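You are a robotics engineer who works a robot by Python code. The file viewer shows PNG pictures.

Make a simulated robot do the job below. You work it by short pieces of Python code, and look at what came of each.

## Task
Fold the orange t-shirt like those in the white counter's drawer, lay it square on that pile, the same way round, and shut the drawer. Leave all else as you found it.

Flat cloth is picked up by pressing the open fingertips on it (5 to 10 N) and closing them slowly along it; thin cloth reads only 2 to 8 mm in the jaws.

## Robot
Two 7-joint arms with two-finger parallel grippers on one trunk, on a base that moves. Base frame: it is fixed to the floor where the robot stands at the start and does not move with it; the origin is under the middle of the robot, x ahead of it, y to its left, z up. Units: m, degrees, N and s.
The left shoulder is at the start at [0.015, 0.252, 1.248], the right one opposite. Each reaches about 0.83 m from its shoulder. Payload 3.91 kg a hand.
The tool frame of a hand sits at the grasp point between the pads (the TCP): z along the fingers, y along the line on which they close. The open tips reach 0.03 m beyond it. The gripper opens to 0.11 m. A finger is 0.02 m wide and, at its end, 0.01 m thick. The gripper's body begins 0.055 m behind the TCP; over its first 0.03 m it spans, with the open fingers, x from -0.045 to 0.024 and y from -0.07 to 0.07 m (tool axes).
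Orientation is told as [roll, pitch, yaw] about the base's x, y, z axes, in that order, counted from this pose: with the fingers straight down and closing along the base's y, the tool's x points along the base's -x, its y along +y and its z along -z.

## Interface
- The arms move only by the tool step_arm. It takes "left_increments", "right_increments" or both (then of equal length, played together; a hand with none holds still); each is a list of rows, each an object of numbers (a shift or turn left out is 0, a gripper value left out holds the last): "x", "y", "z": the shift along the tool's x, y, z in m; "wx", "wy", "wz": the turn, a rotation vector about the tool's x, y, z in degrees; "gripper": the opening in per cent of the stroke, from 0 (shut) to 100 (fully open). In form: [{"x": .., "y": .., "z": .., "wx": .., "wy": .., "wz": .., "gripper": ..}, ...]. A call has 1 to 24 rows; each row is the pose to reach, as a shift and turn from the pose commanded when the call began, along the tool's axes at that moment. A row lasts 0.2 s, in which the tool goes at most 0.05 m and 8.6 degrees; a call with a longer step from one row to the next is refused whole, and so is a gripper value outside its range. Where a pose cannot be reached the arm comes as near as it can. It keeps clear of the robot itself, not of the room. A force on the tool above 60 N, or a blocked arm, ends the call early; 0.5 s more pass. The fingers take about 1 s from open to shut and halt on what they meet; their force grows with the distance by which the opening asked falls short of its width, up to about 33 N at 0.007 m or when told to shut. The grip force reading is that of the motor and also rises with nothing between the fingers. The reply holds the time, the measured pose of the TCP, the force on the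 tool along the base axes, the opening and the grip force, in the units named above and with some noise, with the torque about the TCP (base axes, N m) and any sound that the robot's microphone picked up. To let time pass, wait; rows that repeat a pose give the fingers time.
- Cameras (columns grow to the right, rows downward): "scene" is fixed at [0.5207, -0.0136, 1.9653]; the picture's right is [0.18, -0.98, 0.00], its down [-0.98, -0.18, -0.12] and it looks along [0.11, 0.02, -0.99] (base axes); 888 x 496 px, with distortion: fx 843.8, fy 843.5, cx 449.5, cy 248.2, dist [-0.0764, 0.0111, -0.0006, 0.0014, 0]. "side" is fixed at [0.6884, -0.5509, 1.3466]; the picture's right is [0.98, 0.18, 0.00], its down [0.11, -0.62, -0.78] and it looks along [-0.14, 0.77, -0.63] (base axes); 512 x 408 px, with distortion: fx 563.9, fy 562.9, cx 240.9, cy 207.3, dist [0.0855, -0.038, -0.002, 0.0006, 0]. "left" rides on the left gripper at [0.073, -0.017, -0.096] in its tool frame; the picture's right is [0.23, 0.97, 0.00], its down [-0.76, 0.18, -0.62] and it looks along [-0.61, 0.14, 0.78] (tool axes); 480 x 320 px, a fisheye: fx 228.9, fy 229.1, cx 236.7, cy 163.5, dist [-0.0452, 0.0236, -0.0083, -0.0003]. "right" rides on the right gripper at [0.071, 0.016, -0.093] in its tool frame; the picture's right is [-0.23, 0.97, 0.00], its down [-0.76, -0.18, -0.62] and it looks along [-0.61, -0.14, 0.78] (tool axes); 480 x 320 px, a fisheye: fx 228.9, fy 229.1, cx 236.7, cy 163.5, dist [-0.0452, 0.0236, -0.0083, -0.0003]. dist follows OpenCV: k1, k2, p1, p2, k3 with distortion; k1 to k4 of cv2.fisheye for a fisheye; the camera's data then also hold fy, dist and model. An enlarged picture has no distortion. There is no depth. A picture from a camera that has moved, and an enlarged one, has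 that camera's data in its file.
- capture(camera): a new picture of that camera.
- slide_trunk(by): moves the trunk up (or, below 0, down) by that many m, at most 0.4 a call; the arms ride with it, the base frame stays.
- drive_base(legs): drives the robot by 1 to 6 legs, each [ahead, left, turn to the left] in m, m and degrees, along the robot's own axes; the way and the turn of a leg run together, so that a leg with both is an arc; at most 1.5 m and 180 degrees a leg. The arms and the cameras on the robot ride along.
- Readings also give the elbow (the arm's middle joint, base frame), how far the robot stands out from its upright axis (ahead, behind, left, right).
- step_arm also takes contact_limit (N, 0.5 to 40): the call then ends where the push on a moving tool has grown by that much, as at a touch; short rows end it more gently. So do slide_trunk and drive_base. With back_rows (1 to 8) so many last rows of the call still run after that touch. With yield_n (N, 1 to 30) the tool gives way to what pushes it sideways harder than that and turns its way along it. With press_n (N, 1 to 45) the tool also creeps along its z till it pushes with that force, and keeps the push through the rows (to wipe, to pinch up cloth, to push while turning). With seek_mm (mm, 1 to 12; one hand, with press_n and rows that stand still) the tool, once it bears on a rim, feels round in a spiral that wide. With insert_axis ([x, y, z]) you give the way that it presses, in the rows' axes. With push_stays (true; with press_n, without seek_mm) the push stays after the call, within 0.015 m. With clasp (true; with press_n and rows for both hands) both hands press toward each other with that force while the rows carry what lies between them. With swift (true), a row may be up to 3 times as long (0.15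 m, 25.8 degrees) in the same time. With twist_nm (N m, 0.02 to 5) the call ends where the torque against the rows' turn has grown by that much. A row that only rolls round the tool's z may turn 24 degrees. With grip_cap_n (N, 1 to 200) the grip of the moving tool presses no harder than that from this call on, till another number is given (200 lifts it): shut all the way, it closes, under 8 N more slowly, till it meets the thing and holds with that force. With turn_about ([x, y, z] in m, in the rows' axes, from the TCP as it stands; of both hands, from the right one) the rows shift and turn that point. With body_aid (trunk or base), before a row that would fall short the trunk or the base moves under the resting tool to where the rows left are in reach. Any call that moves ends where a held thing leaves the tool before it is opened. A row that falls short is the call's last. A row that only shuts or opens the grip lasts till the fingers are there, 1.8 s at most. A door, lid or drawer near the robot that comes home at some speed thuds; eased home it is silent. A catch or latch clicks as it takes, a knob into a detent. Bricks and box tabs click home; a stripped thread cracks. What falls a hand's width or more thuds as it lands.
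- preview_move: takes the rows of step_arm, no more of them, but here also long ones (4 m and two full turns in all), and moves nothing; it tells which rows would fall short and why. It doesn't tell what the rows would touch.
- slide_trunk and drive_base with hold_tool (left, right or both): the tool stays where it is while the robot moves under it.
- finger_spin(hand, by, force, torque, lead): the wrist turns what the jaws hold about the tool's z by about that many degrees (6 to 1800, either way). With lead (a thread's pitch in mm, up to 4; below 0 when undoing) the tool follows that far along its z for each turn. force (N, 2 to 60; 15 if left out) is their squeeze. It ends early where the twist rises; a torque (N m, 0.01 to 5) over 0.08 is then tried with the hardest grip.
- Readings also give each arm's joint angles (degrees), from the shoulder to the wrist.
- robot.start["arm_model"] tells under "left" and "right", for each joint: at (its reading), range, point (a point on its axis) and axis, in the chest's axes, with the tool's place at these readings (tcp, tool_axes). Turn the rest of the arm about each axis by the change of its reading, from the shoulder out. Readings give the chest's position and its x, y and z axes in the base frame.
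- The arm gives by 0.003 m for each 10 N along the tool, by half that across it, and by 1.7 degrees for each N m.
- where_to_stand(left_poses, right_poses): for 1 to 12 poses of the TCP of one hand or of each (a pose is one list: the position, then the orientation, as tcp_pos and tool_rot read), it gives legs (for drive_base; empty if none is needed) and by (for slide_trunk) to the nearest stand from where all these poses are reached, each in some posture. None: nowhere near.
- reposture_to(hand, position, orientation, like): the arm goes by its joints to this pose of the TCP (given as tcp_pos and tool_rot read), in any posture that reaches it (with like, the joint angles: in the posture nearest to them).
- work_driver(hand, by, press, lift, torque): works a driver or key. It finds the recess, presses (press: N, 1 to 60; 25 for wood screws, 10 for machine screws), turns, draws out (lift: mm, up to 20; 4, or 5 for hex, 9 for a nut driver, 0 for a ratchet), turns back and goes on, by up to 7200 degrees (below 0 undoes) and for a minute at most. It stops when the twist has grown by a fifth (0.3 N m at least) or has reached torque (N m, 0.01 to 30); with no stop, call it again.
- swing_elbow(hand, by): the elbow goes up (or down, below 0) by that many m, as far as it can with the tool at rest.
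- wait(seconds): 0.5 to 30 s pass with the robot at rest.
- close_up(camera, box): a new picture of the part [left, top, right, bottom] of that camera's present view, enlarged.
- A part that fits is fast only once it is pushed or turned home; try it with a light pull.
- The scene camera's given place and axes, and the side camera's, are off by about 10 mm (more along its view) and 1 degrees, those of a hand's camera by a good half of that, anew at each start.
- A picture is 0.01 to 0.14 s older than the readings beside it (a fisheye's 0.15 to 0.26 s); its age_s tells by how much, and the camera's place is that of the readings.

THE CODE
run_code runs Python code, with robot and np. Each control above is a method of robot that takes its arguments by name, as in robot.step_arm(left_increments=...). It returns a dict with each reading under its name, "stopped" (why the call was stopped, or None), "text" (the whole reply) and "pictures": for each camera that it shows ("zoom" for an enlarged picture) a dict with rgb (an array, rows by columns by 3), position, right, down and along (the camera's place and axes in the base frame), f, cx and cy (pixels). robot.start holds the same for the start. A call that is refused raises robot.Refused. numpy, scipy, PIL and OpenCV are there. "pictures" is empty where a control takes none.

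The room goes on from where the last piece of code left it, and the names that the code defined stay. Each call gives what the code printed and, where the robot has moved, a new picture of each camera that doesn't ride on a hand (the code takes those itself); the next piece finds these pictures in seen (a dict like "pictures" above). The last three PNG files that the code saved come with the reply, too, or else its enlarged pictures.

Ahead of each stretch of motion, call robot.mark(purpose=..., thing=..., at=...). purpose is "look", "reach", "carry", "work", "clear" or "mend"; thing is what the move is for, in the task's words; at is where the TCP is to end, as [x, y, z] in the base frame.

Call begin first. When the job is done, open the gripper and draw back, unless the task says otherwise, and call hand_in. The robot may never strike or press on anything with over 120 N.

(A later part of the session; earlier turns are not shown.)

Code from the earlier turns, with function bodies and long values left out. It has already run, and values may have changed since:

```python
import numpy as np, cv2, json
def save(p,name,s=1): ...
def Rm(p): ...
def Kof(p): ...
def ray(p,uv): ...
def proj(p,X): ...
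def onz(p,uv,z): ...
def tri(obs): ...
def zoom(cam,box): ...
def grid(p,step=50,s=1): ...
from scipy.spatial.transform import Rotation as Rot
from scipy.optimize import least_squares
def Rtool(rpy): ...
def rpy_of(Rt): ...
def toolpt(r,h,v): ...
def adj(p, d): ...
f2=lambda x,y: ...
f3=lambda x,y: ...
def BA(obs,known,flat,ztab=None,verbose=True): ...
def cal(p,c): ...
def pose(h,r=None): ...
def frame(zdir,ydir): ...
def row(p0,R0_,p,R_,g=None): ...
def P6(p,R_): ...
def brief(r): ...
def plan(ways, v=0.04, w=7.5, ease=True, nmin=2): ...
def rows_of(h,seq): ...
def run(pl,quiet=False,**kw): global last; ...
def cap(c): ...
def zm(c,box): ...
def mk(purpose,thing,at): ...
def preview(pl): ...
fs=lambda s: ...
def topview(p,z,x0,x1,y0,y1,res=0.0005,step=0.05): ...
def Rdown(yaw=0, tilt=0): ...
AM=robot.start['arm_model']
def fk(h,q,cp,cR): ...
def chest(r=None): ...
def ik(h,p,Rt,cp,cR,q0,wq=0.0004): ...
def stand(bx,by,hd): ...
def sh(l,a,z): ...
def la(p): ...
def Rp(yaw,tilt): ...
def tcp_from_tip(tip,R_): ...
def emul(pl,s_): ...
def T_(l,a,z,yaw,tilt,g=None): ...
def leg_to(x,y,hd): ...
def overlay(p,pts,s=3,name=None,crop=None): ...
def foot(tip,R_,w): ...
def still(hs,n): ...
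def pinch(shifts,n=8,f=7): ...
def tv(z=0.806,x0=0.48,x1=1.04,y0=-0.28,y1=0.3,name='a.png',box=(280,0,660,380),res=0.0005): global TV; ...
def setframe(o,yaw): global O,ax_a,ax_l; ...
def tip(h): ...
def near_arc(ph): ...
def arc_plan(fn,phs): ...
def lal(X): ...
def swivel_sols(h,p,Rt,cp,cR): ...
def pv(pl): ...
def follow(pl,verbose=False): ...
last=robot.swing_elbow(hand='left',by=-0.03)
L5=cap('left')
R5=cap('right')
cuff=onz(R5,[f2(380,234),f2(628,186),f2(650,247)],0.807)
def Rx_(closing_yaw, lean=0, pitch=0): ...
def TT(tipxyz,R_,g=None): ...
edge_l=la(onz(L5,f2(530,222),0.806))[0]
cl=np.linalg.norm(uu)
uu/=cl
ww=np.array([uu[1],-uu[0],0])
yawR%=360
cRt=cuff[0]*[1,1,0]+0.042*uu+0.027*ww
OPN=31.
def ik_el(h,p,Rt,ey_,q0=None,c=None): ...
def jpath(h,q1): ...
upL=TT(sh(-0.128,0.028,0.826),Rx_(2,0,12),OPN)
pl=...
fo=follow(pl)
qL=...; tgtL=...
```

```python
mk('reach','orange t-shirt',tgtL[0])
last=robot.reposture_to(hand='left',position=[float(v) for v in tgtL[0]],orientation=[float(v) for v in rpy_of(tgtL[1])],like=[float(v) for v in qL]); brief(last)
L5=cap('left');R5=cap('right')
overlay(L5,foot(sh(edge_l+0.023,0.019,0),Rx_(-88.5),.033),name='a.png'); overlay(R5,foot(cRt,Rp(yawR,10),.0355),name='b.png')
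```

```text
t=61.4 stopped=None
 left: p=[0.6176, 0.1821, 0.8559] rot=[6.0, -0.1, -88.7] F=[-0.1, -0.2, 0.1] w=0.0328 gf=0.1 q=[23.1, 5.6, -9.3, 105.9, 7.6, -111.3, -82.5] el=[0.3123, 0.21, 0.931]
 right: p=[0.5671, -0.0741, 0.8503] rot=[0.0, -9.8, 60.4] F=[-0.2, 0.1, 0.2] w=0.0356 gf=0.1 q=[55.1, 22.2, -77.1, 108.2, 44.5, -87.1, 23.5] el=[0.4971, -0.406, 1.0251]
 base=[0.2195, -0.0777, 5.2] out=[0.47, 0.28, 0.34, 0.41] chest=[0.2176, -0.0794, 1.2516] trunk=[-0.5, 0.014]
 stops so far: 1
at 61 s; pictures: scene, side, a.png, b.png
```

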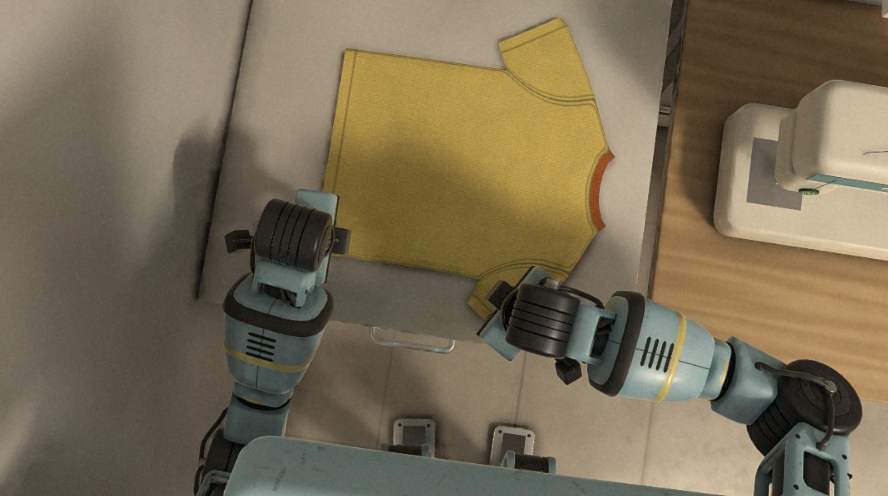

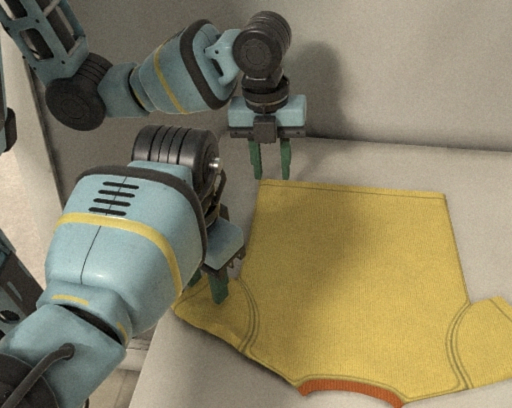

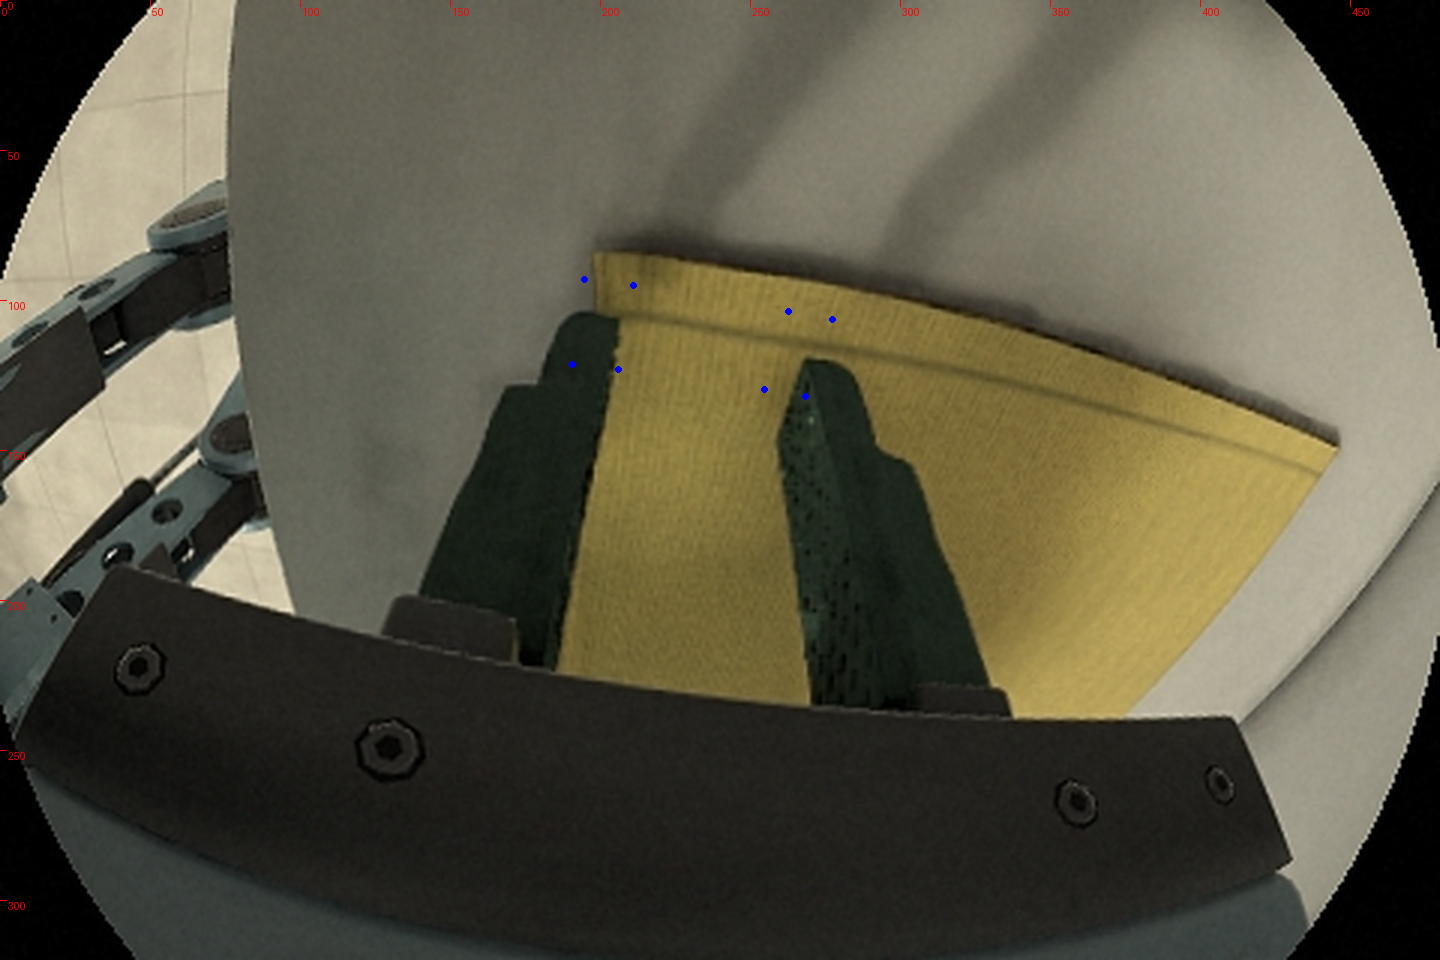

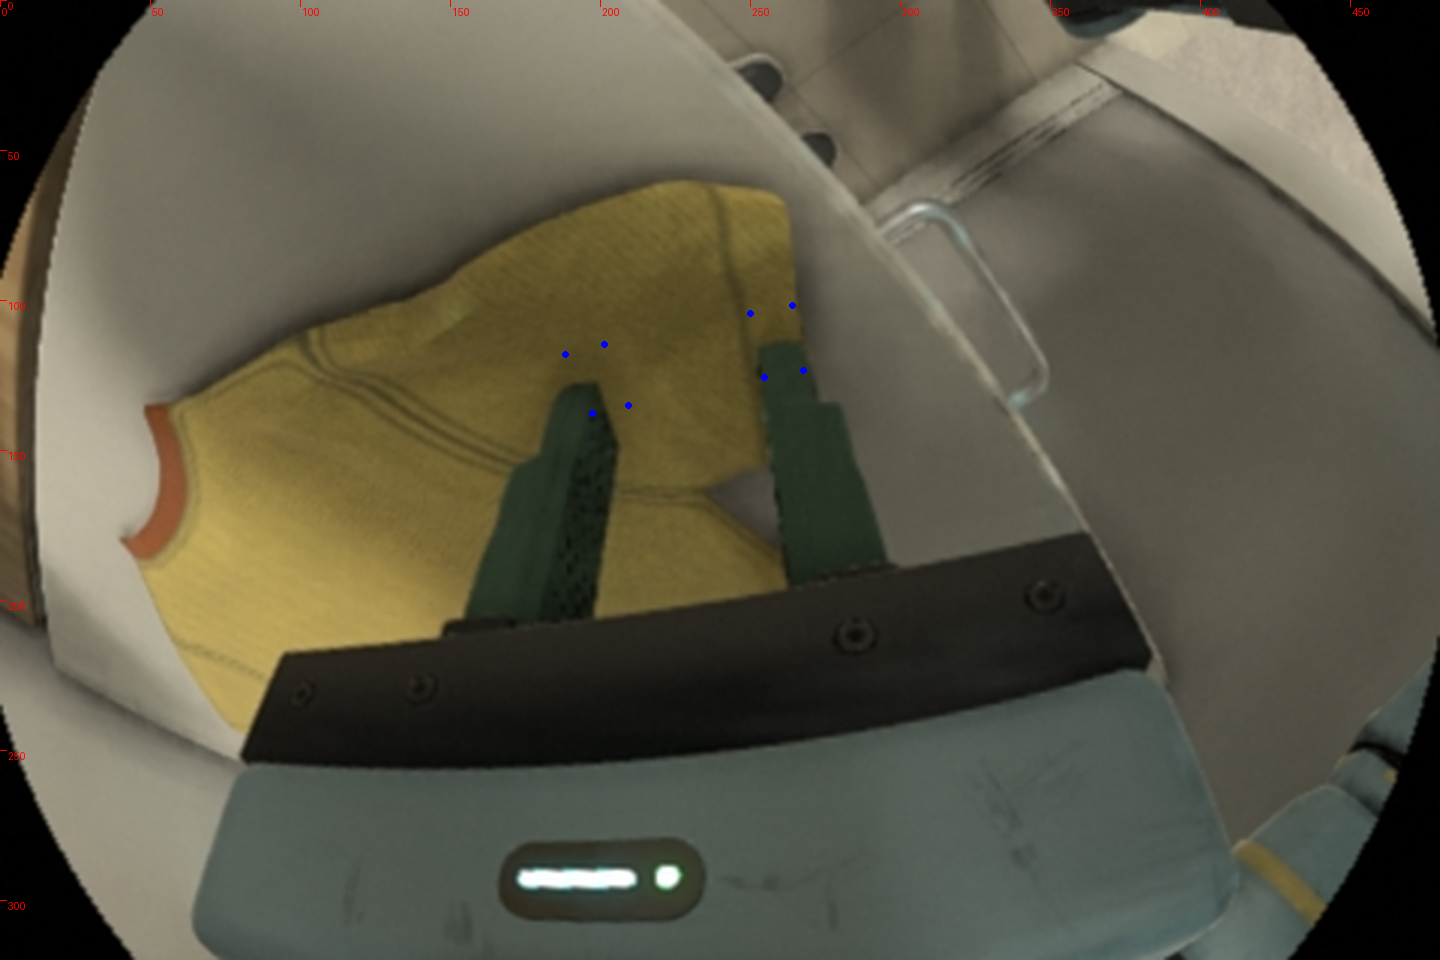

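```python
cRt2=cRt-0.002*ww
pl=plan({'left':[TT(sh(edge_l+0.0235,0.019,0.815),Rx_(-88.5,0,3),OPN),TT(sh(edge_l+0.0235,0.019,0.8095),Rx_(-88.5,0,1),OPN)],'right':[TT(cRt2+[0,0,0.816],Rp(yawR,5),OPN+2),TT(cRt2+[0,0,0.811],Rp(yawR,3),OPN+2)]},v=0.008,w=3)
fo=follow(pl)
if abs(fo['left'][:,5]).max()<113.8 and fo['left'][:,8].max()<0.25 and preview(pl):
    mk('reach','orange t-shirt',pl['left'][-1][0]); run(pl,quiet=True)
    run(still(('left','right'),6),press_n=7)
    if not last['stopped']:
        pinch({'left':0.012,'right':-0.013})
    grid(cap('left'),s=2).save('a.png'); grid(cap('right'),s=2).save('b.png'); grid(zm('side',[140,130,380,370]),s=2).save('c.png')
```

```text
left q6 [-111, -112, -112, -112] 
   elbow y [0.21, 0.21, 0.21, 0.21] z min 0.93 q4 min 100.0 err 0.0 end q [  26.    5.   -9.  100.    8. -112.  -83.]
right q6 [-88, -90, -91, -92] 
   elbow y [-0.4, -0.39, -0.39, -0.38] z min 1.03 q4 min 102.0 err 0.0 end q [ 57.  18. -78. 102.  47. -92.  23.]
preview 4 rows: every row is in reach
t=64.0 stopped=None
 left: p=[0.6223, 0.1823, 0.835] rot=[1.1, 0.0, -88.3] F=[-0.3, 0.8, 8.5] w=0.0328 gf=0.0 q=[25.4, 5.3, -9.6, 98.7, 8.0, -111.4, -82.4] el=[0.3251, 0.209, 0.935]
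 right: p=[0.5677, -0.0693, 0.8343] rot=[-0.1, -2.9, 60.7] F=[-0.4, -1.2, 8.7] w=0.0356 gf=0.1 q=[56.1, 17.7, -78.5, 101.1, 47.0, -91.0, 22.1] el=[0.5029, -0.3799, 1.024]
 base=[0.2195, -0.0777, 5.2] out=[0.48, 0.28, 0.33, 0.39] chest=[0.2166, -0.0798, 1.2517] trunk=[-0.5, 0.014]
 left_mean force: [-0.2, 0.43, 4.63] | right_mean force: [-0.37, -0.38, 3.84] | left joints allow a turn about the tool's z of: [130.0, -60.0] | right joints allow a turn about the tool's z of: [190.0, -220.0] | stops so far: 1
t=66.2 stopped=None
 left: p=[0.6335, 0.1832, 0.8351] rot=[0.9, 0.1, -88.3] F=[-1.8, -0.5, 6.4] w=0.0047 gf=10.2 q=[27.5, 5.1, -9.9, 95.9, 8.1, -110.9, -82.5] el=[0.336, 0.209, 0.9389]
 right: p=[0.5778, -0.0742, 0.8347] rot=[0.2, -3.2, 60.6] F=[-2.7, 1.2, 8.8] w=0.005 gf=7.0 q=[56.5, 18.5, -77.7, 100.2, 47.8, -90.2, 20.5] el=[0.5041, -0.384, 1.027]
 base=[0.2195, -0.0777, 5.2] out=[0.49, 0.28, 0.33, 0.39] chest=[0.2164, -0.0796, 1.2516] trunk=[-0.5, 0.014]
 left_mean force: [-1.98, -0.52, 7.14] | right_mean force: [-2.0, 1.01, 6.61] | left joints allow a turn about the tool's z of: [120.0, -60.0] | right joints allow a turn about the tool's z of: [190.0, -210.0] | stops so far: 1
at 66 s; pictures: scene, side, a.png, b.png, c.png
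```

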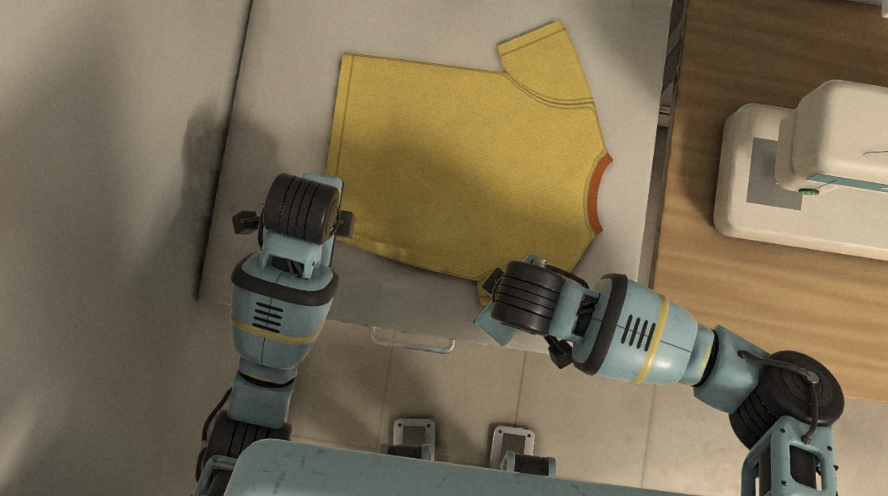

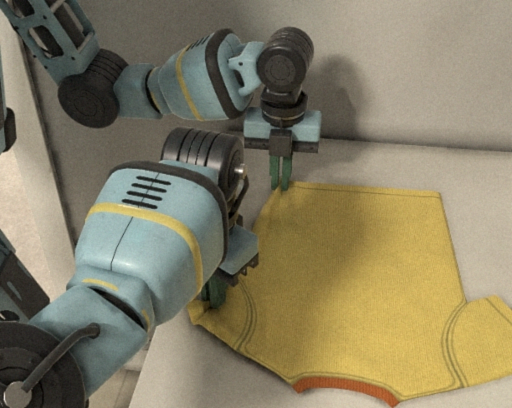

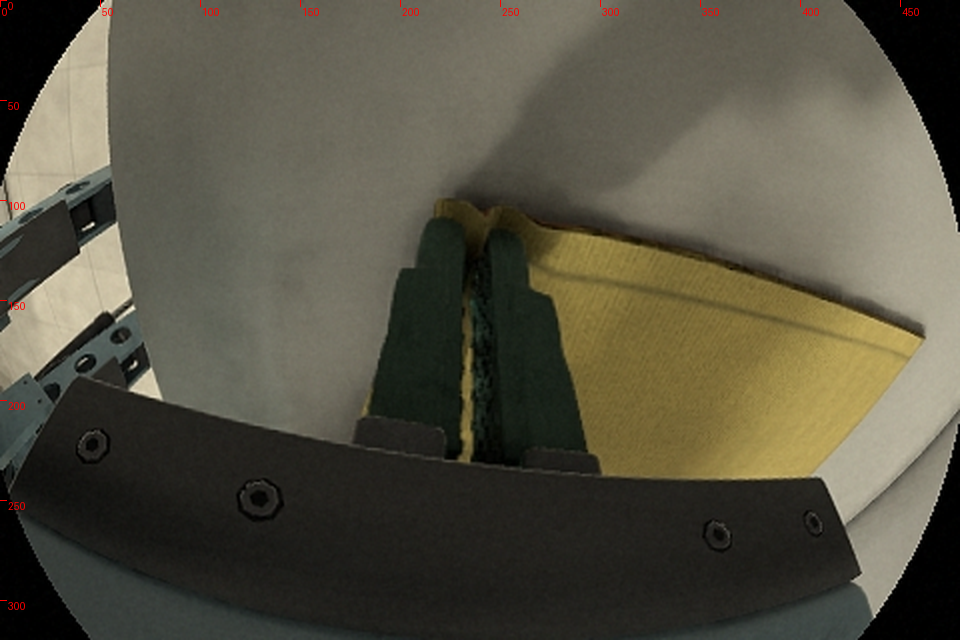

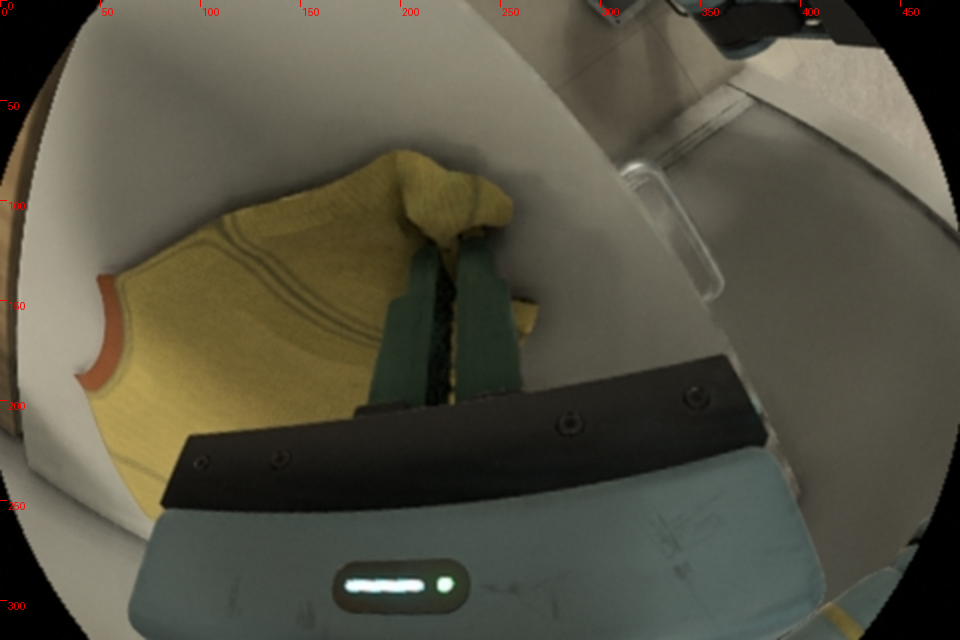

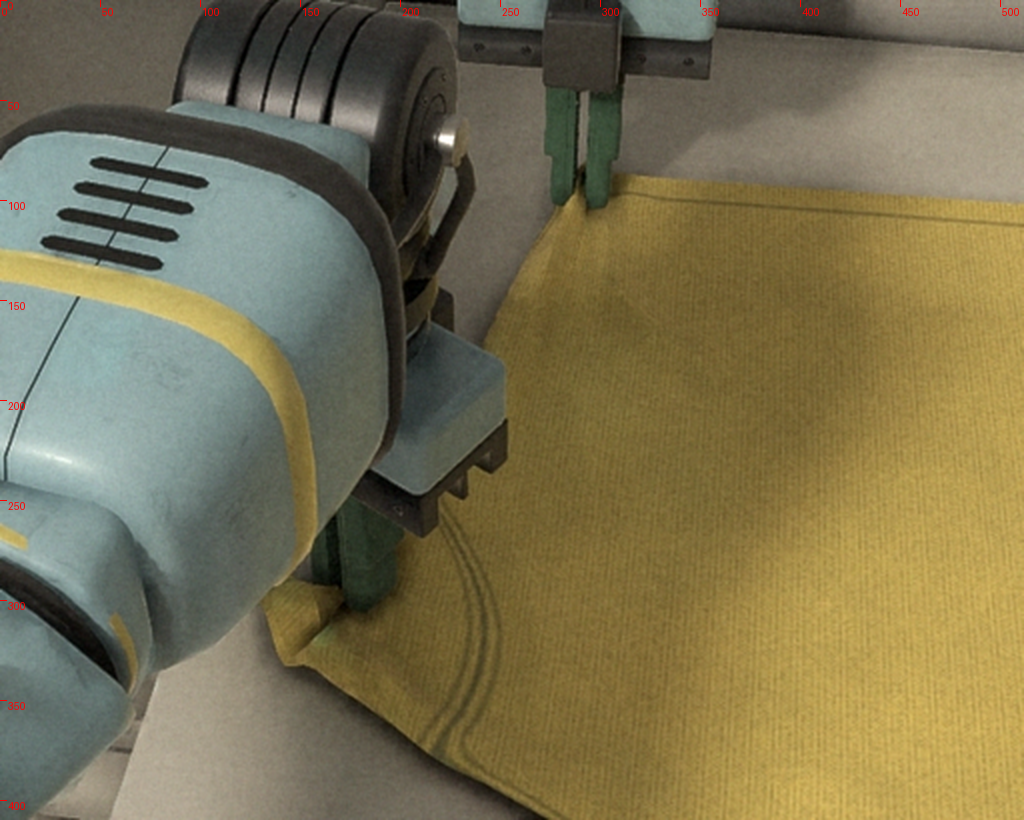

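```python
_=tv(); print(tip('left'),tip('right'))
```

```text
[0.634  0.1833 0.8051] [ 0.5785 -0.0727  0.8047]
at 66 s; pictures: a.png
```

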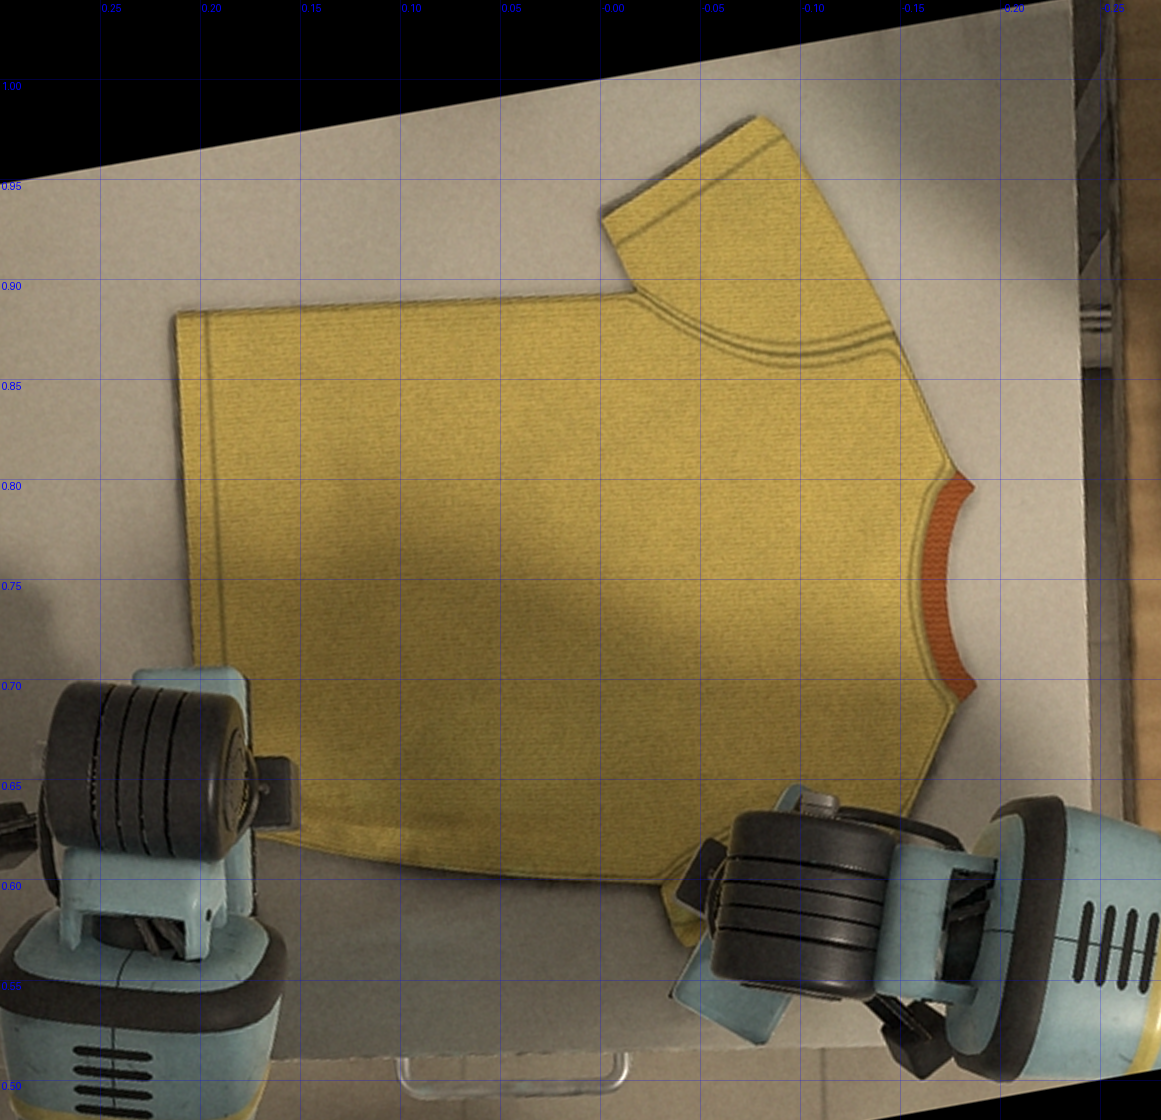

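```python
setframe((0.7355,0.206),1.7)
lL,aL=la(tip('left')); lR,aR=la(tip('right')); print(lL,aL,lR,aR)
def near_arc(ph):
    c=(1-np.cos(np.radians(ph)))/2; s=np.sin(np.radians(ph)); f=ph/180
    return (TT(sh(lL+(-0.060-lL)*c,aL,0.806+0.013*s**0.7+0.009*f),Rx_(-88.3,0,1+5*np.sin(np.pi*f*0.9)),0),
            TT(sh(lR+(-0.010-lR)*c,aR,0.806+0.046*s**0.8+0.012*f),Rp(60.6+60*c,3+5*f),0))
pl=arc_plan(near_arc,[5,14,25,37,50,63,76,89,102,115,128,141,153,164,173,179.9])
fo=follow(pl); print(fo['right'][-1,7:10])
if abs(fo['left'][:,5]).max()<113 and fo['left'][:,8].max()<0.25 and preview(pl):
    mk('work','orange t-shirt',pl['right'][-1][0]); run(pl)
    L4=cap('left');R4=cap('right')
    grid(L4,s=2).save('a.png'); grid(R4,s=2).save('b.png'); _=tv(name='c.png',res=0.0006)
```

```text
-0.10216027657796321 0.019711654522568574 -0.1651677346668382 0.27391028019528657
left q6 [-111, -111, -111, -110, -110, -109, -109, -109, -108, -108, -108, -108, -108, -108, -108, -108] 
   elbow y [0.21, 0.21, 0.21, 0.21, 0.21, 0.21, 0.21, 0.21, 0.21, 0.21, 0.21, 0.21, 0.21, 0.21, 0.21, 0.21] z min 0.94 q4 min 88.0 err 0.0 end q [  34.    4.  -10.   88.    8. -108.  -83.]
right q6 [-91, -92, -92, -92, -91, -90, -89, -88, -86, -85, -84, -83, -82, -81, -80, -79] 
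   elbow y [-0.38, -0.39, -0.39, -0.39, -0.39, -0.39, -0.38, -0.38, -0.37, -0.37, -0.36, -0.35, -0.34, -0.33, -0.33, -0.33] z min 1.03 q4 min 60.0 err 0.0 end q [ 71.   9. -77.  60.  69. -79. -67.]
[ 0.5541 -0.327   1.0912]
preview 16 rows: every row is in reach
t=69.8 stopped=None
 left: p=[0.6753, 0.1843, 0.8433] rot=[2.8, -0.4, -88.4] F=[0.1, -0.2, 1.1] w=0.0047 gf=9.8 q=[33.6, 4.6, -10.2, 88.6, 8.8, -107.5, -82.9] el=[0.3688, 0.2091, 0.9539]
 right: p=[0.7363, -0.0723, 0.8448] rot=[0.1, -7.6, 120.5] F=[-0.3, 0.7, 0.5] w=0.0047 gf=5.6 q=[71.0, 9.2, -76.7, 60.2, 67.9, -79.3, -66.8] el=[0.554, -0.3261, 1.0889]
 base=[0.2195, -0.0777, 5.2] out=[0.58, 0.28, 0.33, 0.35] chest=[0.2174, -0.0792, 1.2514] trunk=[-0.5, 0.014]
 left joints allow a turn about the tool's z of: [120.0, -80.0] | right joints allow a turn about the tool's z of: [260.0, -100.0] | stops so far: 1
at 70 s; pictures: scene, side, a.png, b.png, c.png
```

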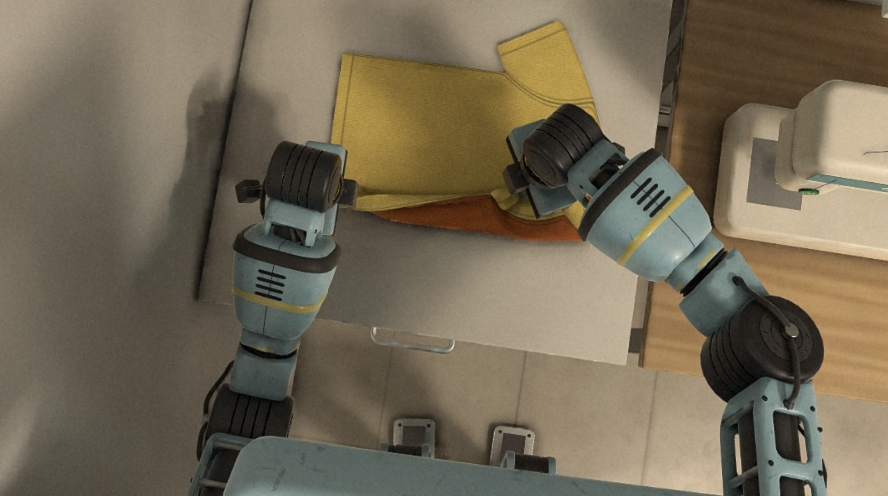

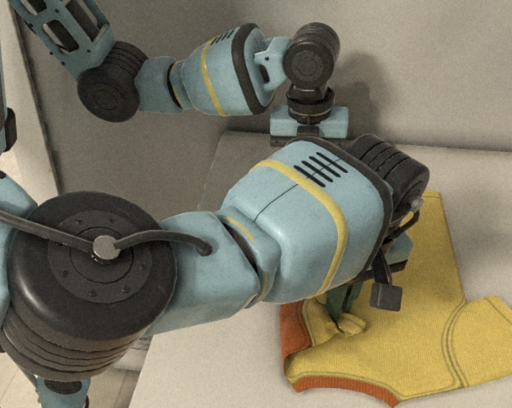

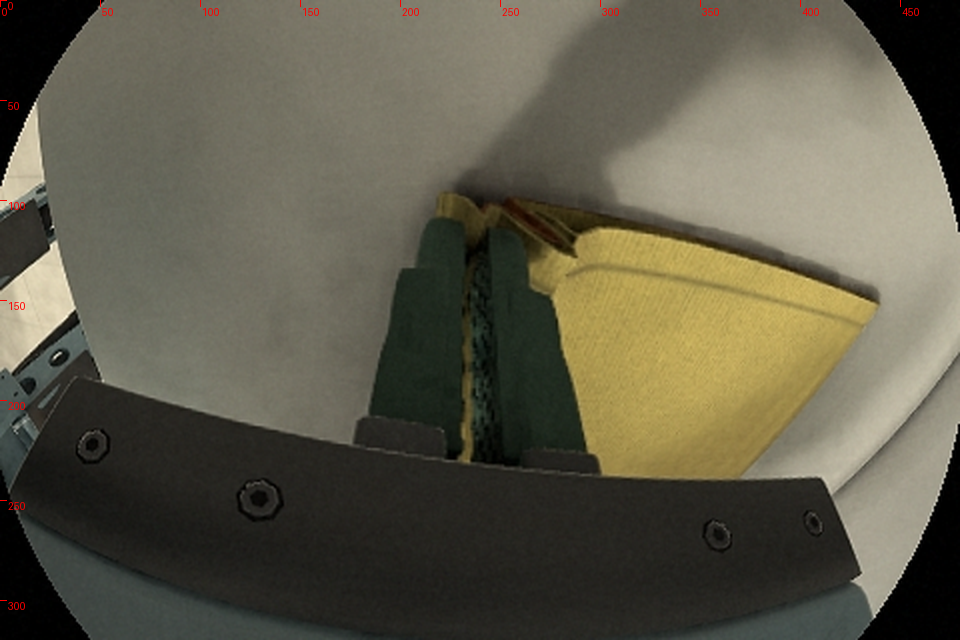

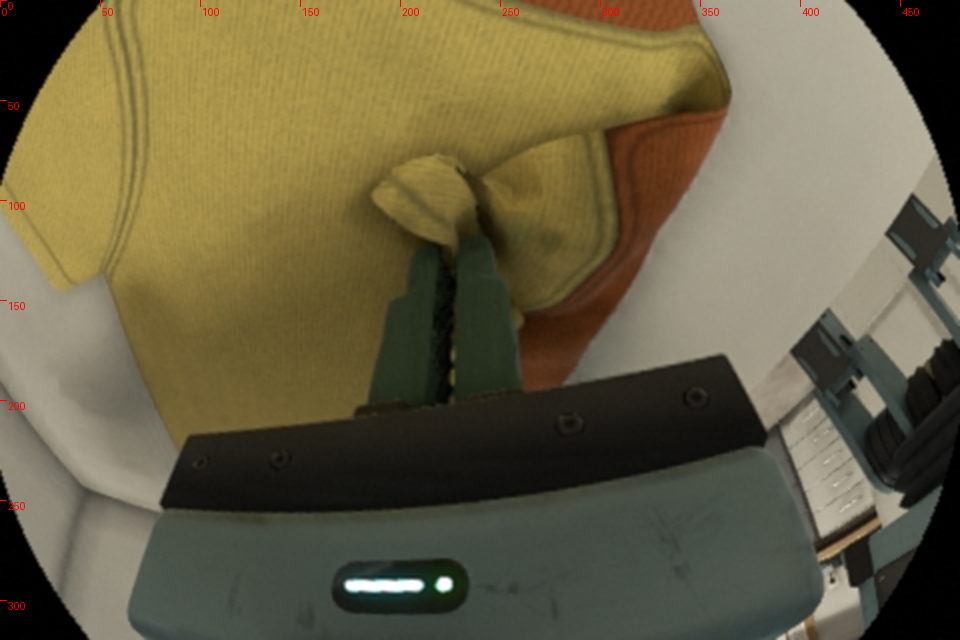

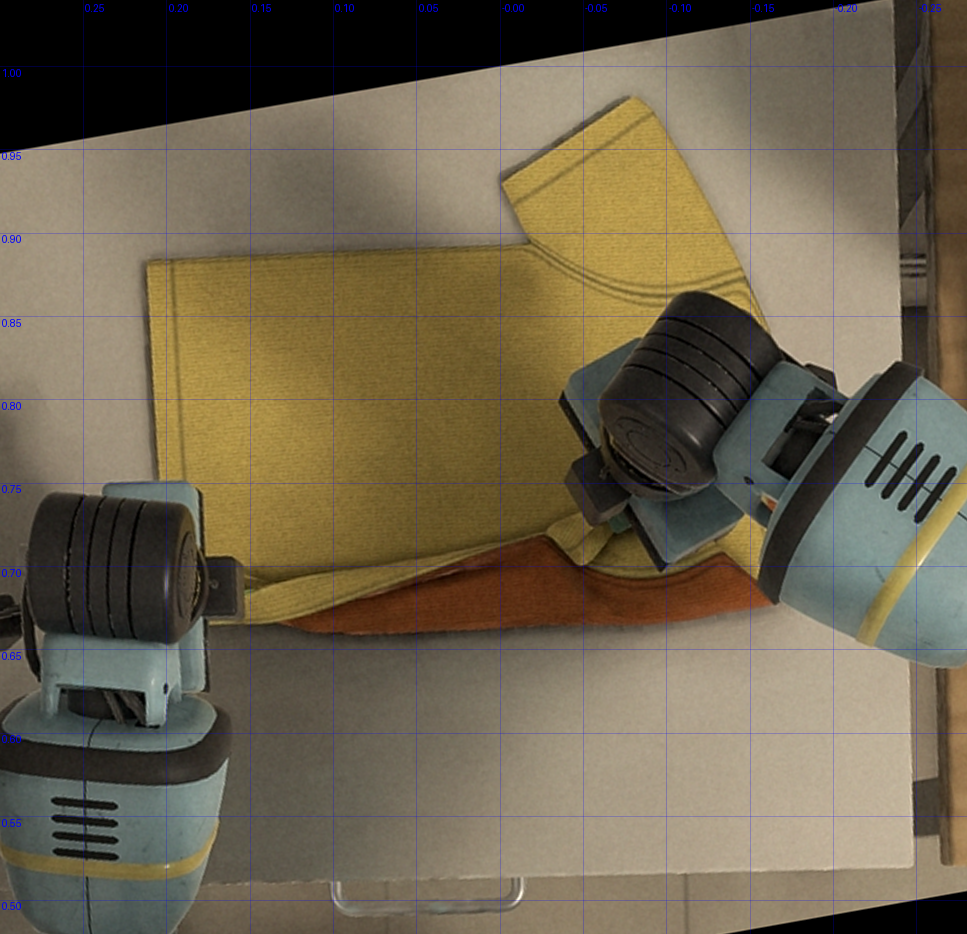

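```python
def release_sweep(spec,gopen=38,nopen=4,nsw=7):
    # spec: hand -> (sign of tool y that points the way of the sweep, length, tip height, rise at end)
    pl={}
    for h,(sg,ln,zs,up) in spec.items():
        p,R_=pose(h); t0=tip(h); d=R_[:,1]*sg; d[2]=0; d/=np.linalg.norm(d); half=(gopen*0.0011-0.004)/2; s=[]
        for i in range(nopen):
            f=(i+1)/nopen; t=t0+d*half*f; t[2]=t0[2]+(zs-t0[2])*f; s.append(TT(t,R_,gopen*f))
        for i in range(nsw):
            f=(i+1)/nsw; t=t0+d*(half+ln*f); t[2]=zs; s.append(TT(t,R_,gopen))
        for dd,u_ in ((0.006,0.35),(0.010,0.8),(0.012,1.0)):
            t=t0+d*(half+ln+dd); t[2]=zs+up*u_; s.append(TT(t,R_,gopen))
        pl[h]=s
    return pl
pl=release_sweep({'left':(1,0.08,0.816,0.03),'right':(-1,0.05,0.816,0.03)})
fo=follow(pl)
if abs(fo['left'][:,5]).max()<113 and fo['left'][:,8].max()<0.25 and preview(pl):
    mk('work','orange t-shirt',pl['right'][-1][0]); run(pl)
    L4=cap('left');R4=cap('right')
    grid(L4,s=2).save('a.png'); grid(R4,s=2).save('b.png'); _=tv(name='c.png',res=0.0006)
```

```text
left q6 [-107, -107, -107, -106, -105, -104, -103, -101, -99, -98, -96, -96, -98, -99] 
   elbow y [0.21, 0.21, 0.21, 0.21, 0.21, 0.21, 0.2, 0.2, 0.2, 0.2, 0.2, 0.2, 0.2, 0.2] z min 0.96 q4 min 56.0 err 0.0 end q [ 56.   1. -11.  57.   9. -99. -85.]
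right q6 [-79, -79, -79, -79, -78, -78, -77, -77, -76, -74, -73, -73, -74, -75] 
   elbow y [-0.32, -0.31, -0.31, -0.3, -0.29, -0.28, -0.27, -0.26, -0.24, -0.21, -0.19, -0.19, -0.19, -0.19] z min 1.09 q4 min 11.0 err 0.004 end q [ 81. -15. -72.  11.  72. -75. -91.]
preview 14 rows: right hand would fall short: row 11, 12, 13, 14 (row 11: the arm is stretched; short by 0.006 m and 0.0 degrees; the last pose is in reach with the trunk moved by -0.1 m; with body_aid the robot looks for a place from which the rows are in reach)
at 70 s; pictures: scene, side
```

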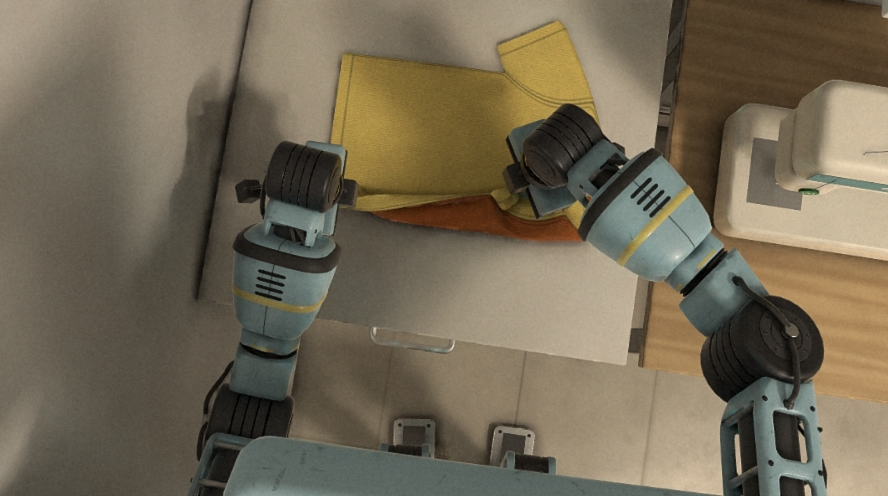

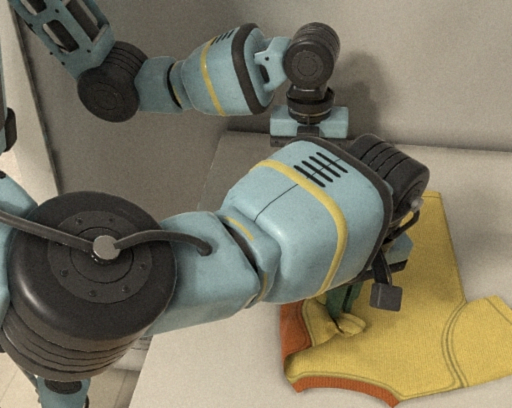

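```python
def release_sweep(spec,gopen=38,nopen=4,nsw=7):
    # spec: hand -> (sign of tool y along the sweep, length, height of the trailing fingertip, rise, pitch toward the sweep)
    pl={}
    for h,(sg,ln,zs,up,pit) in spec.items():
        p,R0_=pose(h); d=R0_[:,1]*sg; d=d*[1,1,0]; d/=np.linalg.norm(d); axp=np.cross(d,[0,0,1.])
        o0=tip(h)-sg*R0_[:,1]*(last[h+'_grip_width']/2+0.005); s=[]
        def at(o,g,f):
            R_=Rot.from_rotvec(axp*np.radians(pit*f)).as_matrix()@R0_
            return TT(o+sg*R_[:,1]*(max(g*0.0011,0.004)/2+0.005),R_,g)
        for i in range(nopen):
            f=(i+1)/nopen; o=o0.copy(); o[2]+=(zs-o0[2])*f; s.append(at(o,gopen*f,0.3*f))
        for i in range(nsw):
            f=(i+1)/nsw; o=o0+d*ln*f; o[2]=zs; s.append(at(o,gopen,0.3+0.7*f))
        for dd,u_ in ((0.006,0.35),(0.010,0.8),(0.012,1.0)):
            o=o0+d*(ln+dd); o[2]=zs+up*u_; s.append(at(o,gopen,1))
        pl[h]=s
    return pl
pl=release_sweep({'left':(1,0.08,0.816,0.03,6),'right':(-1,0.05,0.816,0.03,14)})
fo=follow(pl)
if abs(fo['left'][:,5]).max()<113 and fo['left'][:,8].max()<0.25 and preview(pl):
    mk('work','orange t-shirt',pl['right'][-1][0]); run(pl)
    L4=cap('left');R4=cap('right')
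    grid(L4,s=2).save('a.png'); grid(R4,s=2).save('b.png'); _=tv(name='c.png',res=0.0006)
```

```text
left q6 [-107, -107, -106, -105, -104, -102, -101, -99, -98, -96, -94, -95, -96, -97] 
   elbow y [0.21, 0.21, 0.21, 0.21, 0.21, 0.21, 0.21, 0.21, 0.2, 0.2, 0.2, 0.2, 0.2, 0.2] z min 0.95 q4 min 66.0 err 0.0 end q [ 51.   2. -10.  66.   8. -97. -85.]
right q6 [-78, -77, -77, -76, -74, -73, -72, -70, -69, -67, -66, -67, -68, -69] 
   elbow y [-0.33, -0.33, -0.32, -0.32, -0.32, -0.32, -0.32, -0.31, -0.31, -0.31, -0.31, -0.3, -0.3, -0.3] z min 1.09 q4 min 53.0 err 0.0 end q [ 74.   5. -75.  53.  64. -69. -71.]
preview 14 rows: every row is in reach
t=73.0 stopped=None
 left: p=[0.7827, 0.187, 0.8789] rot=[8.5, -0.4, -88.3] F=[0.2, 0.0, 0.2] w=0.0418 gf=0.0 q=[51.1, 2.7, -11.2, 66.1, 9.2, -97.0, -84.2] el=[0.4511, 0.205, 1.0129]
 right: p=[0.7988, -0.0356, 0.8804] rot=[-14.0, -7.7, 122.5] F=[-0.3, 0.0, -0.3] w=0.0418 gf=0.1 q=[75.0, 5.3, -75.4, 53.5, 65.2, -68.3, -70.6] el=[0.564, -0.3031, 1.1091]
 base=[0.2195, -0.0777, 5.2] out=[0.63, 0.28, 0.32, 0.33] chest=[0.2179, -0.0792, 1.251] trunk=[-0.5, 0.014]
 left joints allow a turn about the tool's z of: [110.0, -130.0] | right joints allow a turn about the tool's z of: [260.0, -100.0] | stops so far: 1
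at 73 s; pictures: scene, side, a.png, b.png, c.png
```

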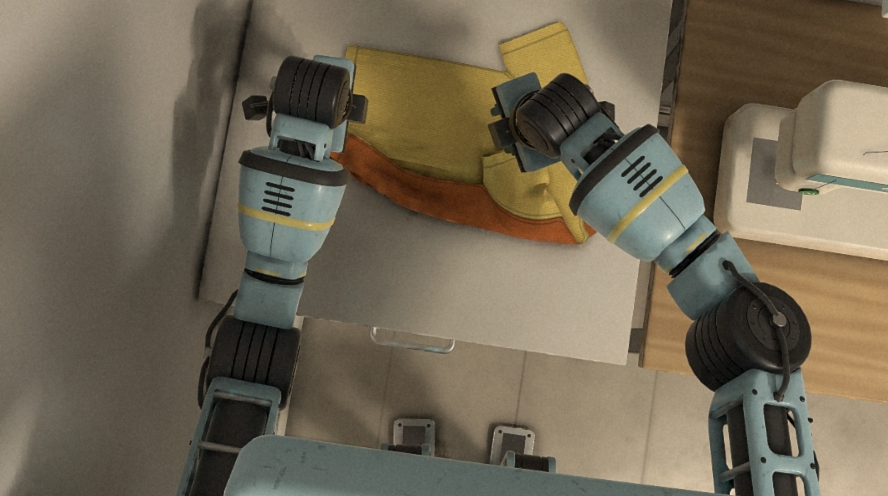

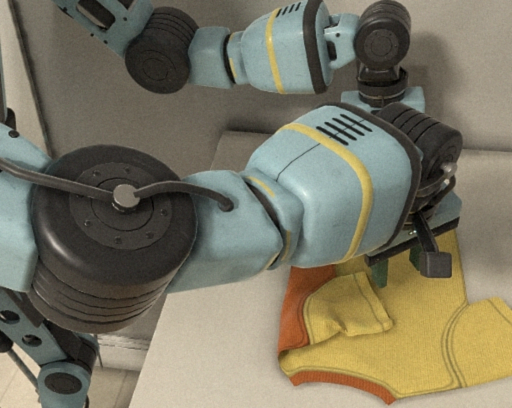

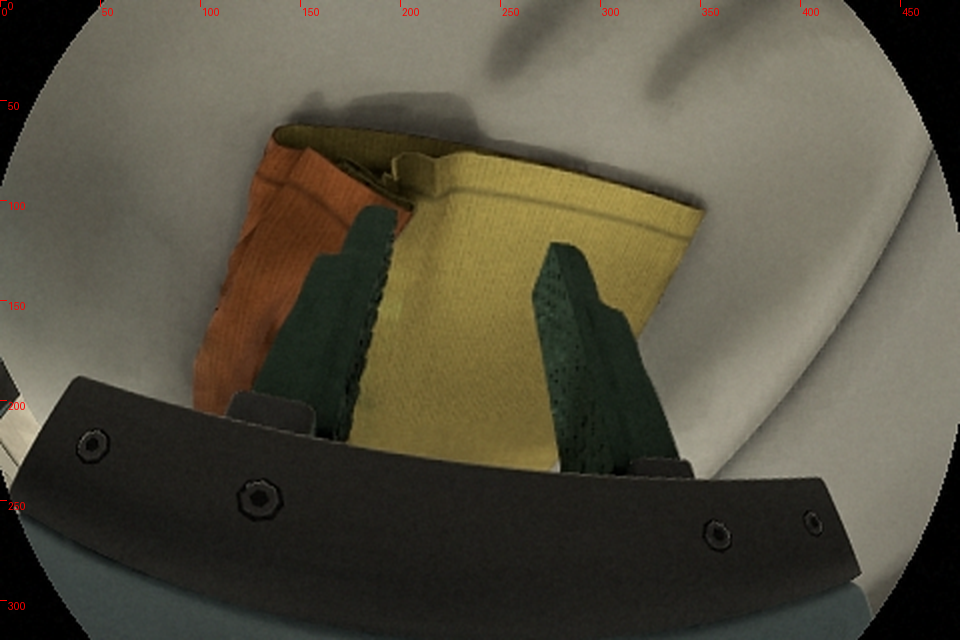

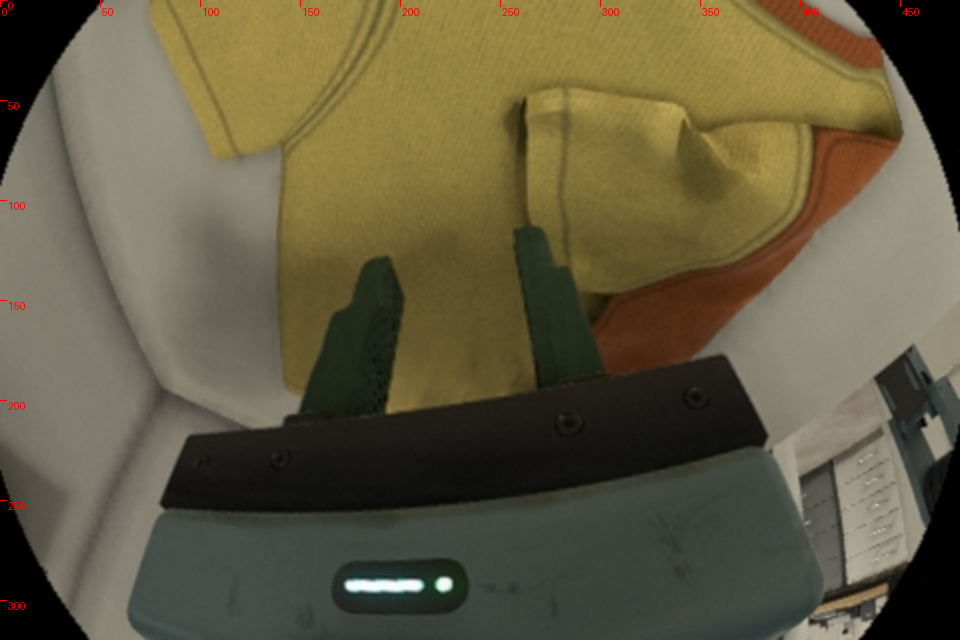

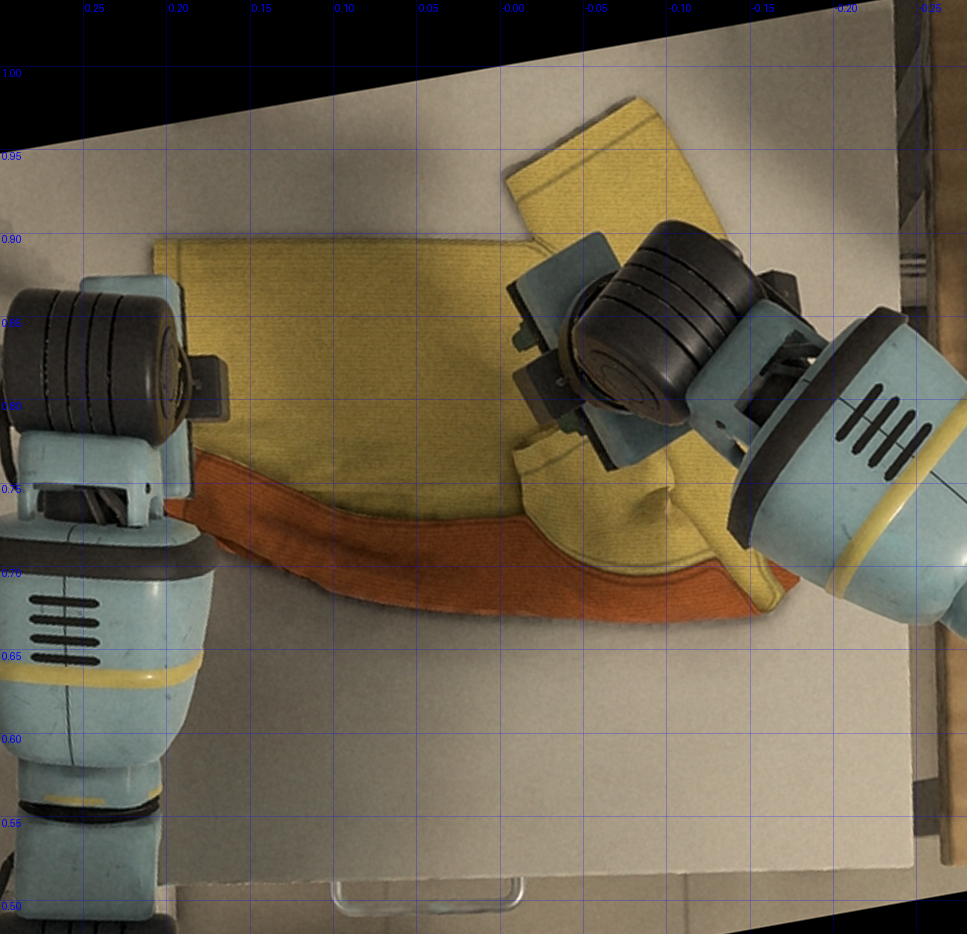

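```python
Zl=zm('left',[110,40,260,140]); grid(Zl,s=2.5).save('a.png')
Zs2=zm('scene',[300,110,450,230]); grid(Zs2,s=1.5).save('b.png')
print(onz(L4,[f2(273,131),f2(308,149),f2(413,208),f2(392,165),f2(435,158),f2(704,209),f2(250,200),f2(222,295),f2(195,380)],0.811))
```

```text
[[0.7208 0.2049 0.811 ]
 [0.7335 0.1996 0.811 ]
 [0.7727 0.1826 0.811 ]
 [0.7625 0.1975 0.811 ]
 [0.7762 0.2024 0.811 ]
 [0.8904 0.2096 0.811 ]
 [0.7138 0.1787 0.811 ]
 [0.7007 0.1352 0.811 ]
 [0.6793 0.081  0.811 ]]
at 73 s; pictures: a.png, b.png
```

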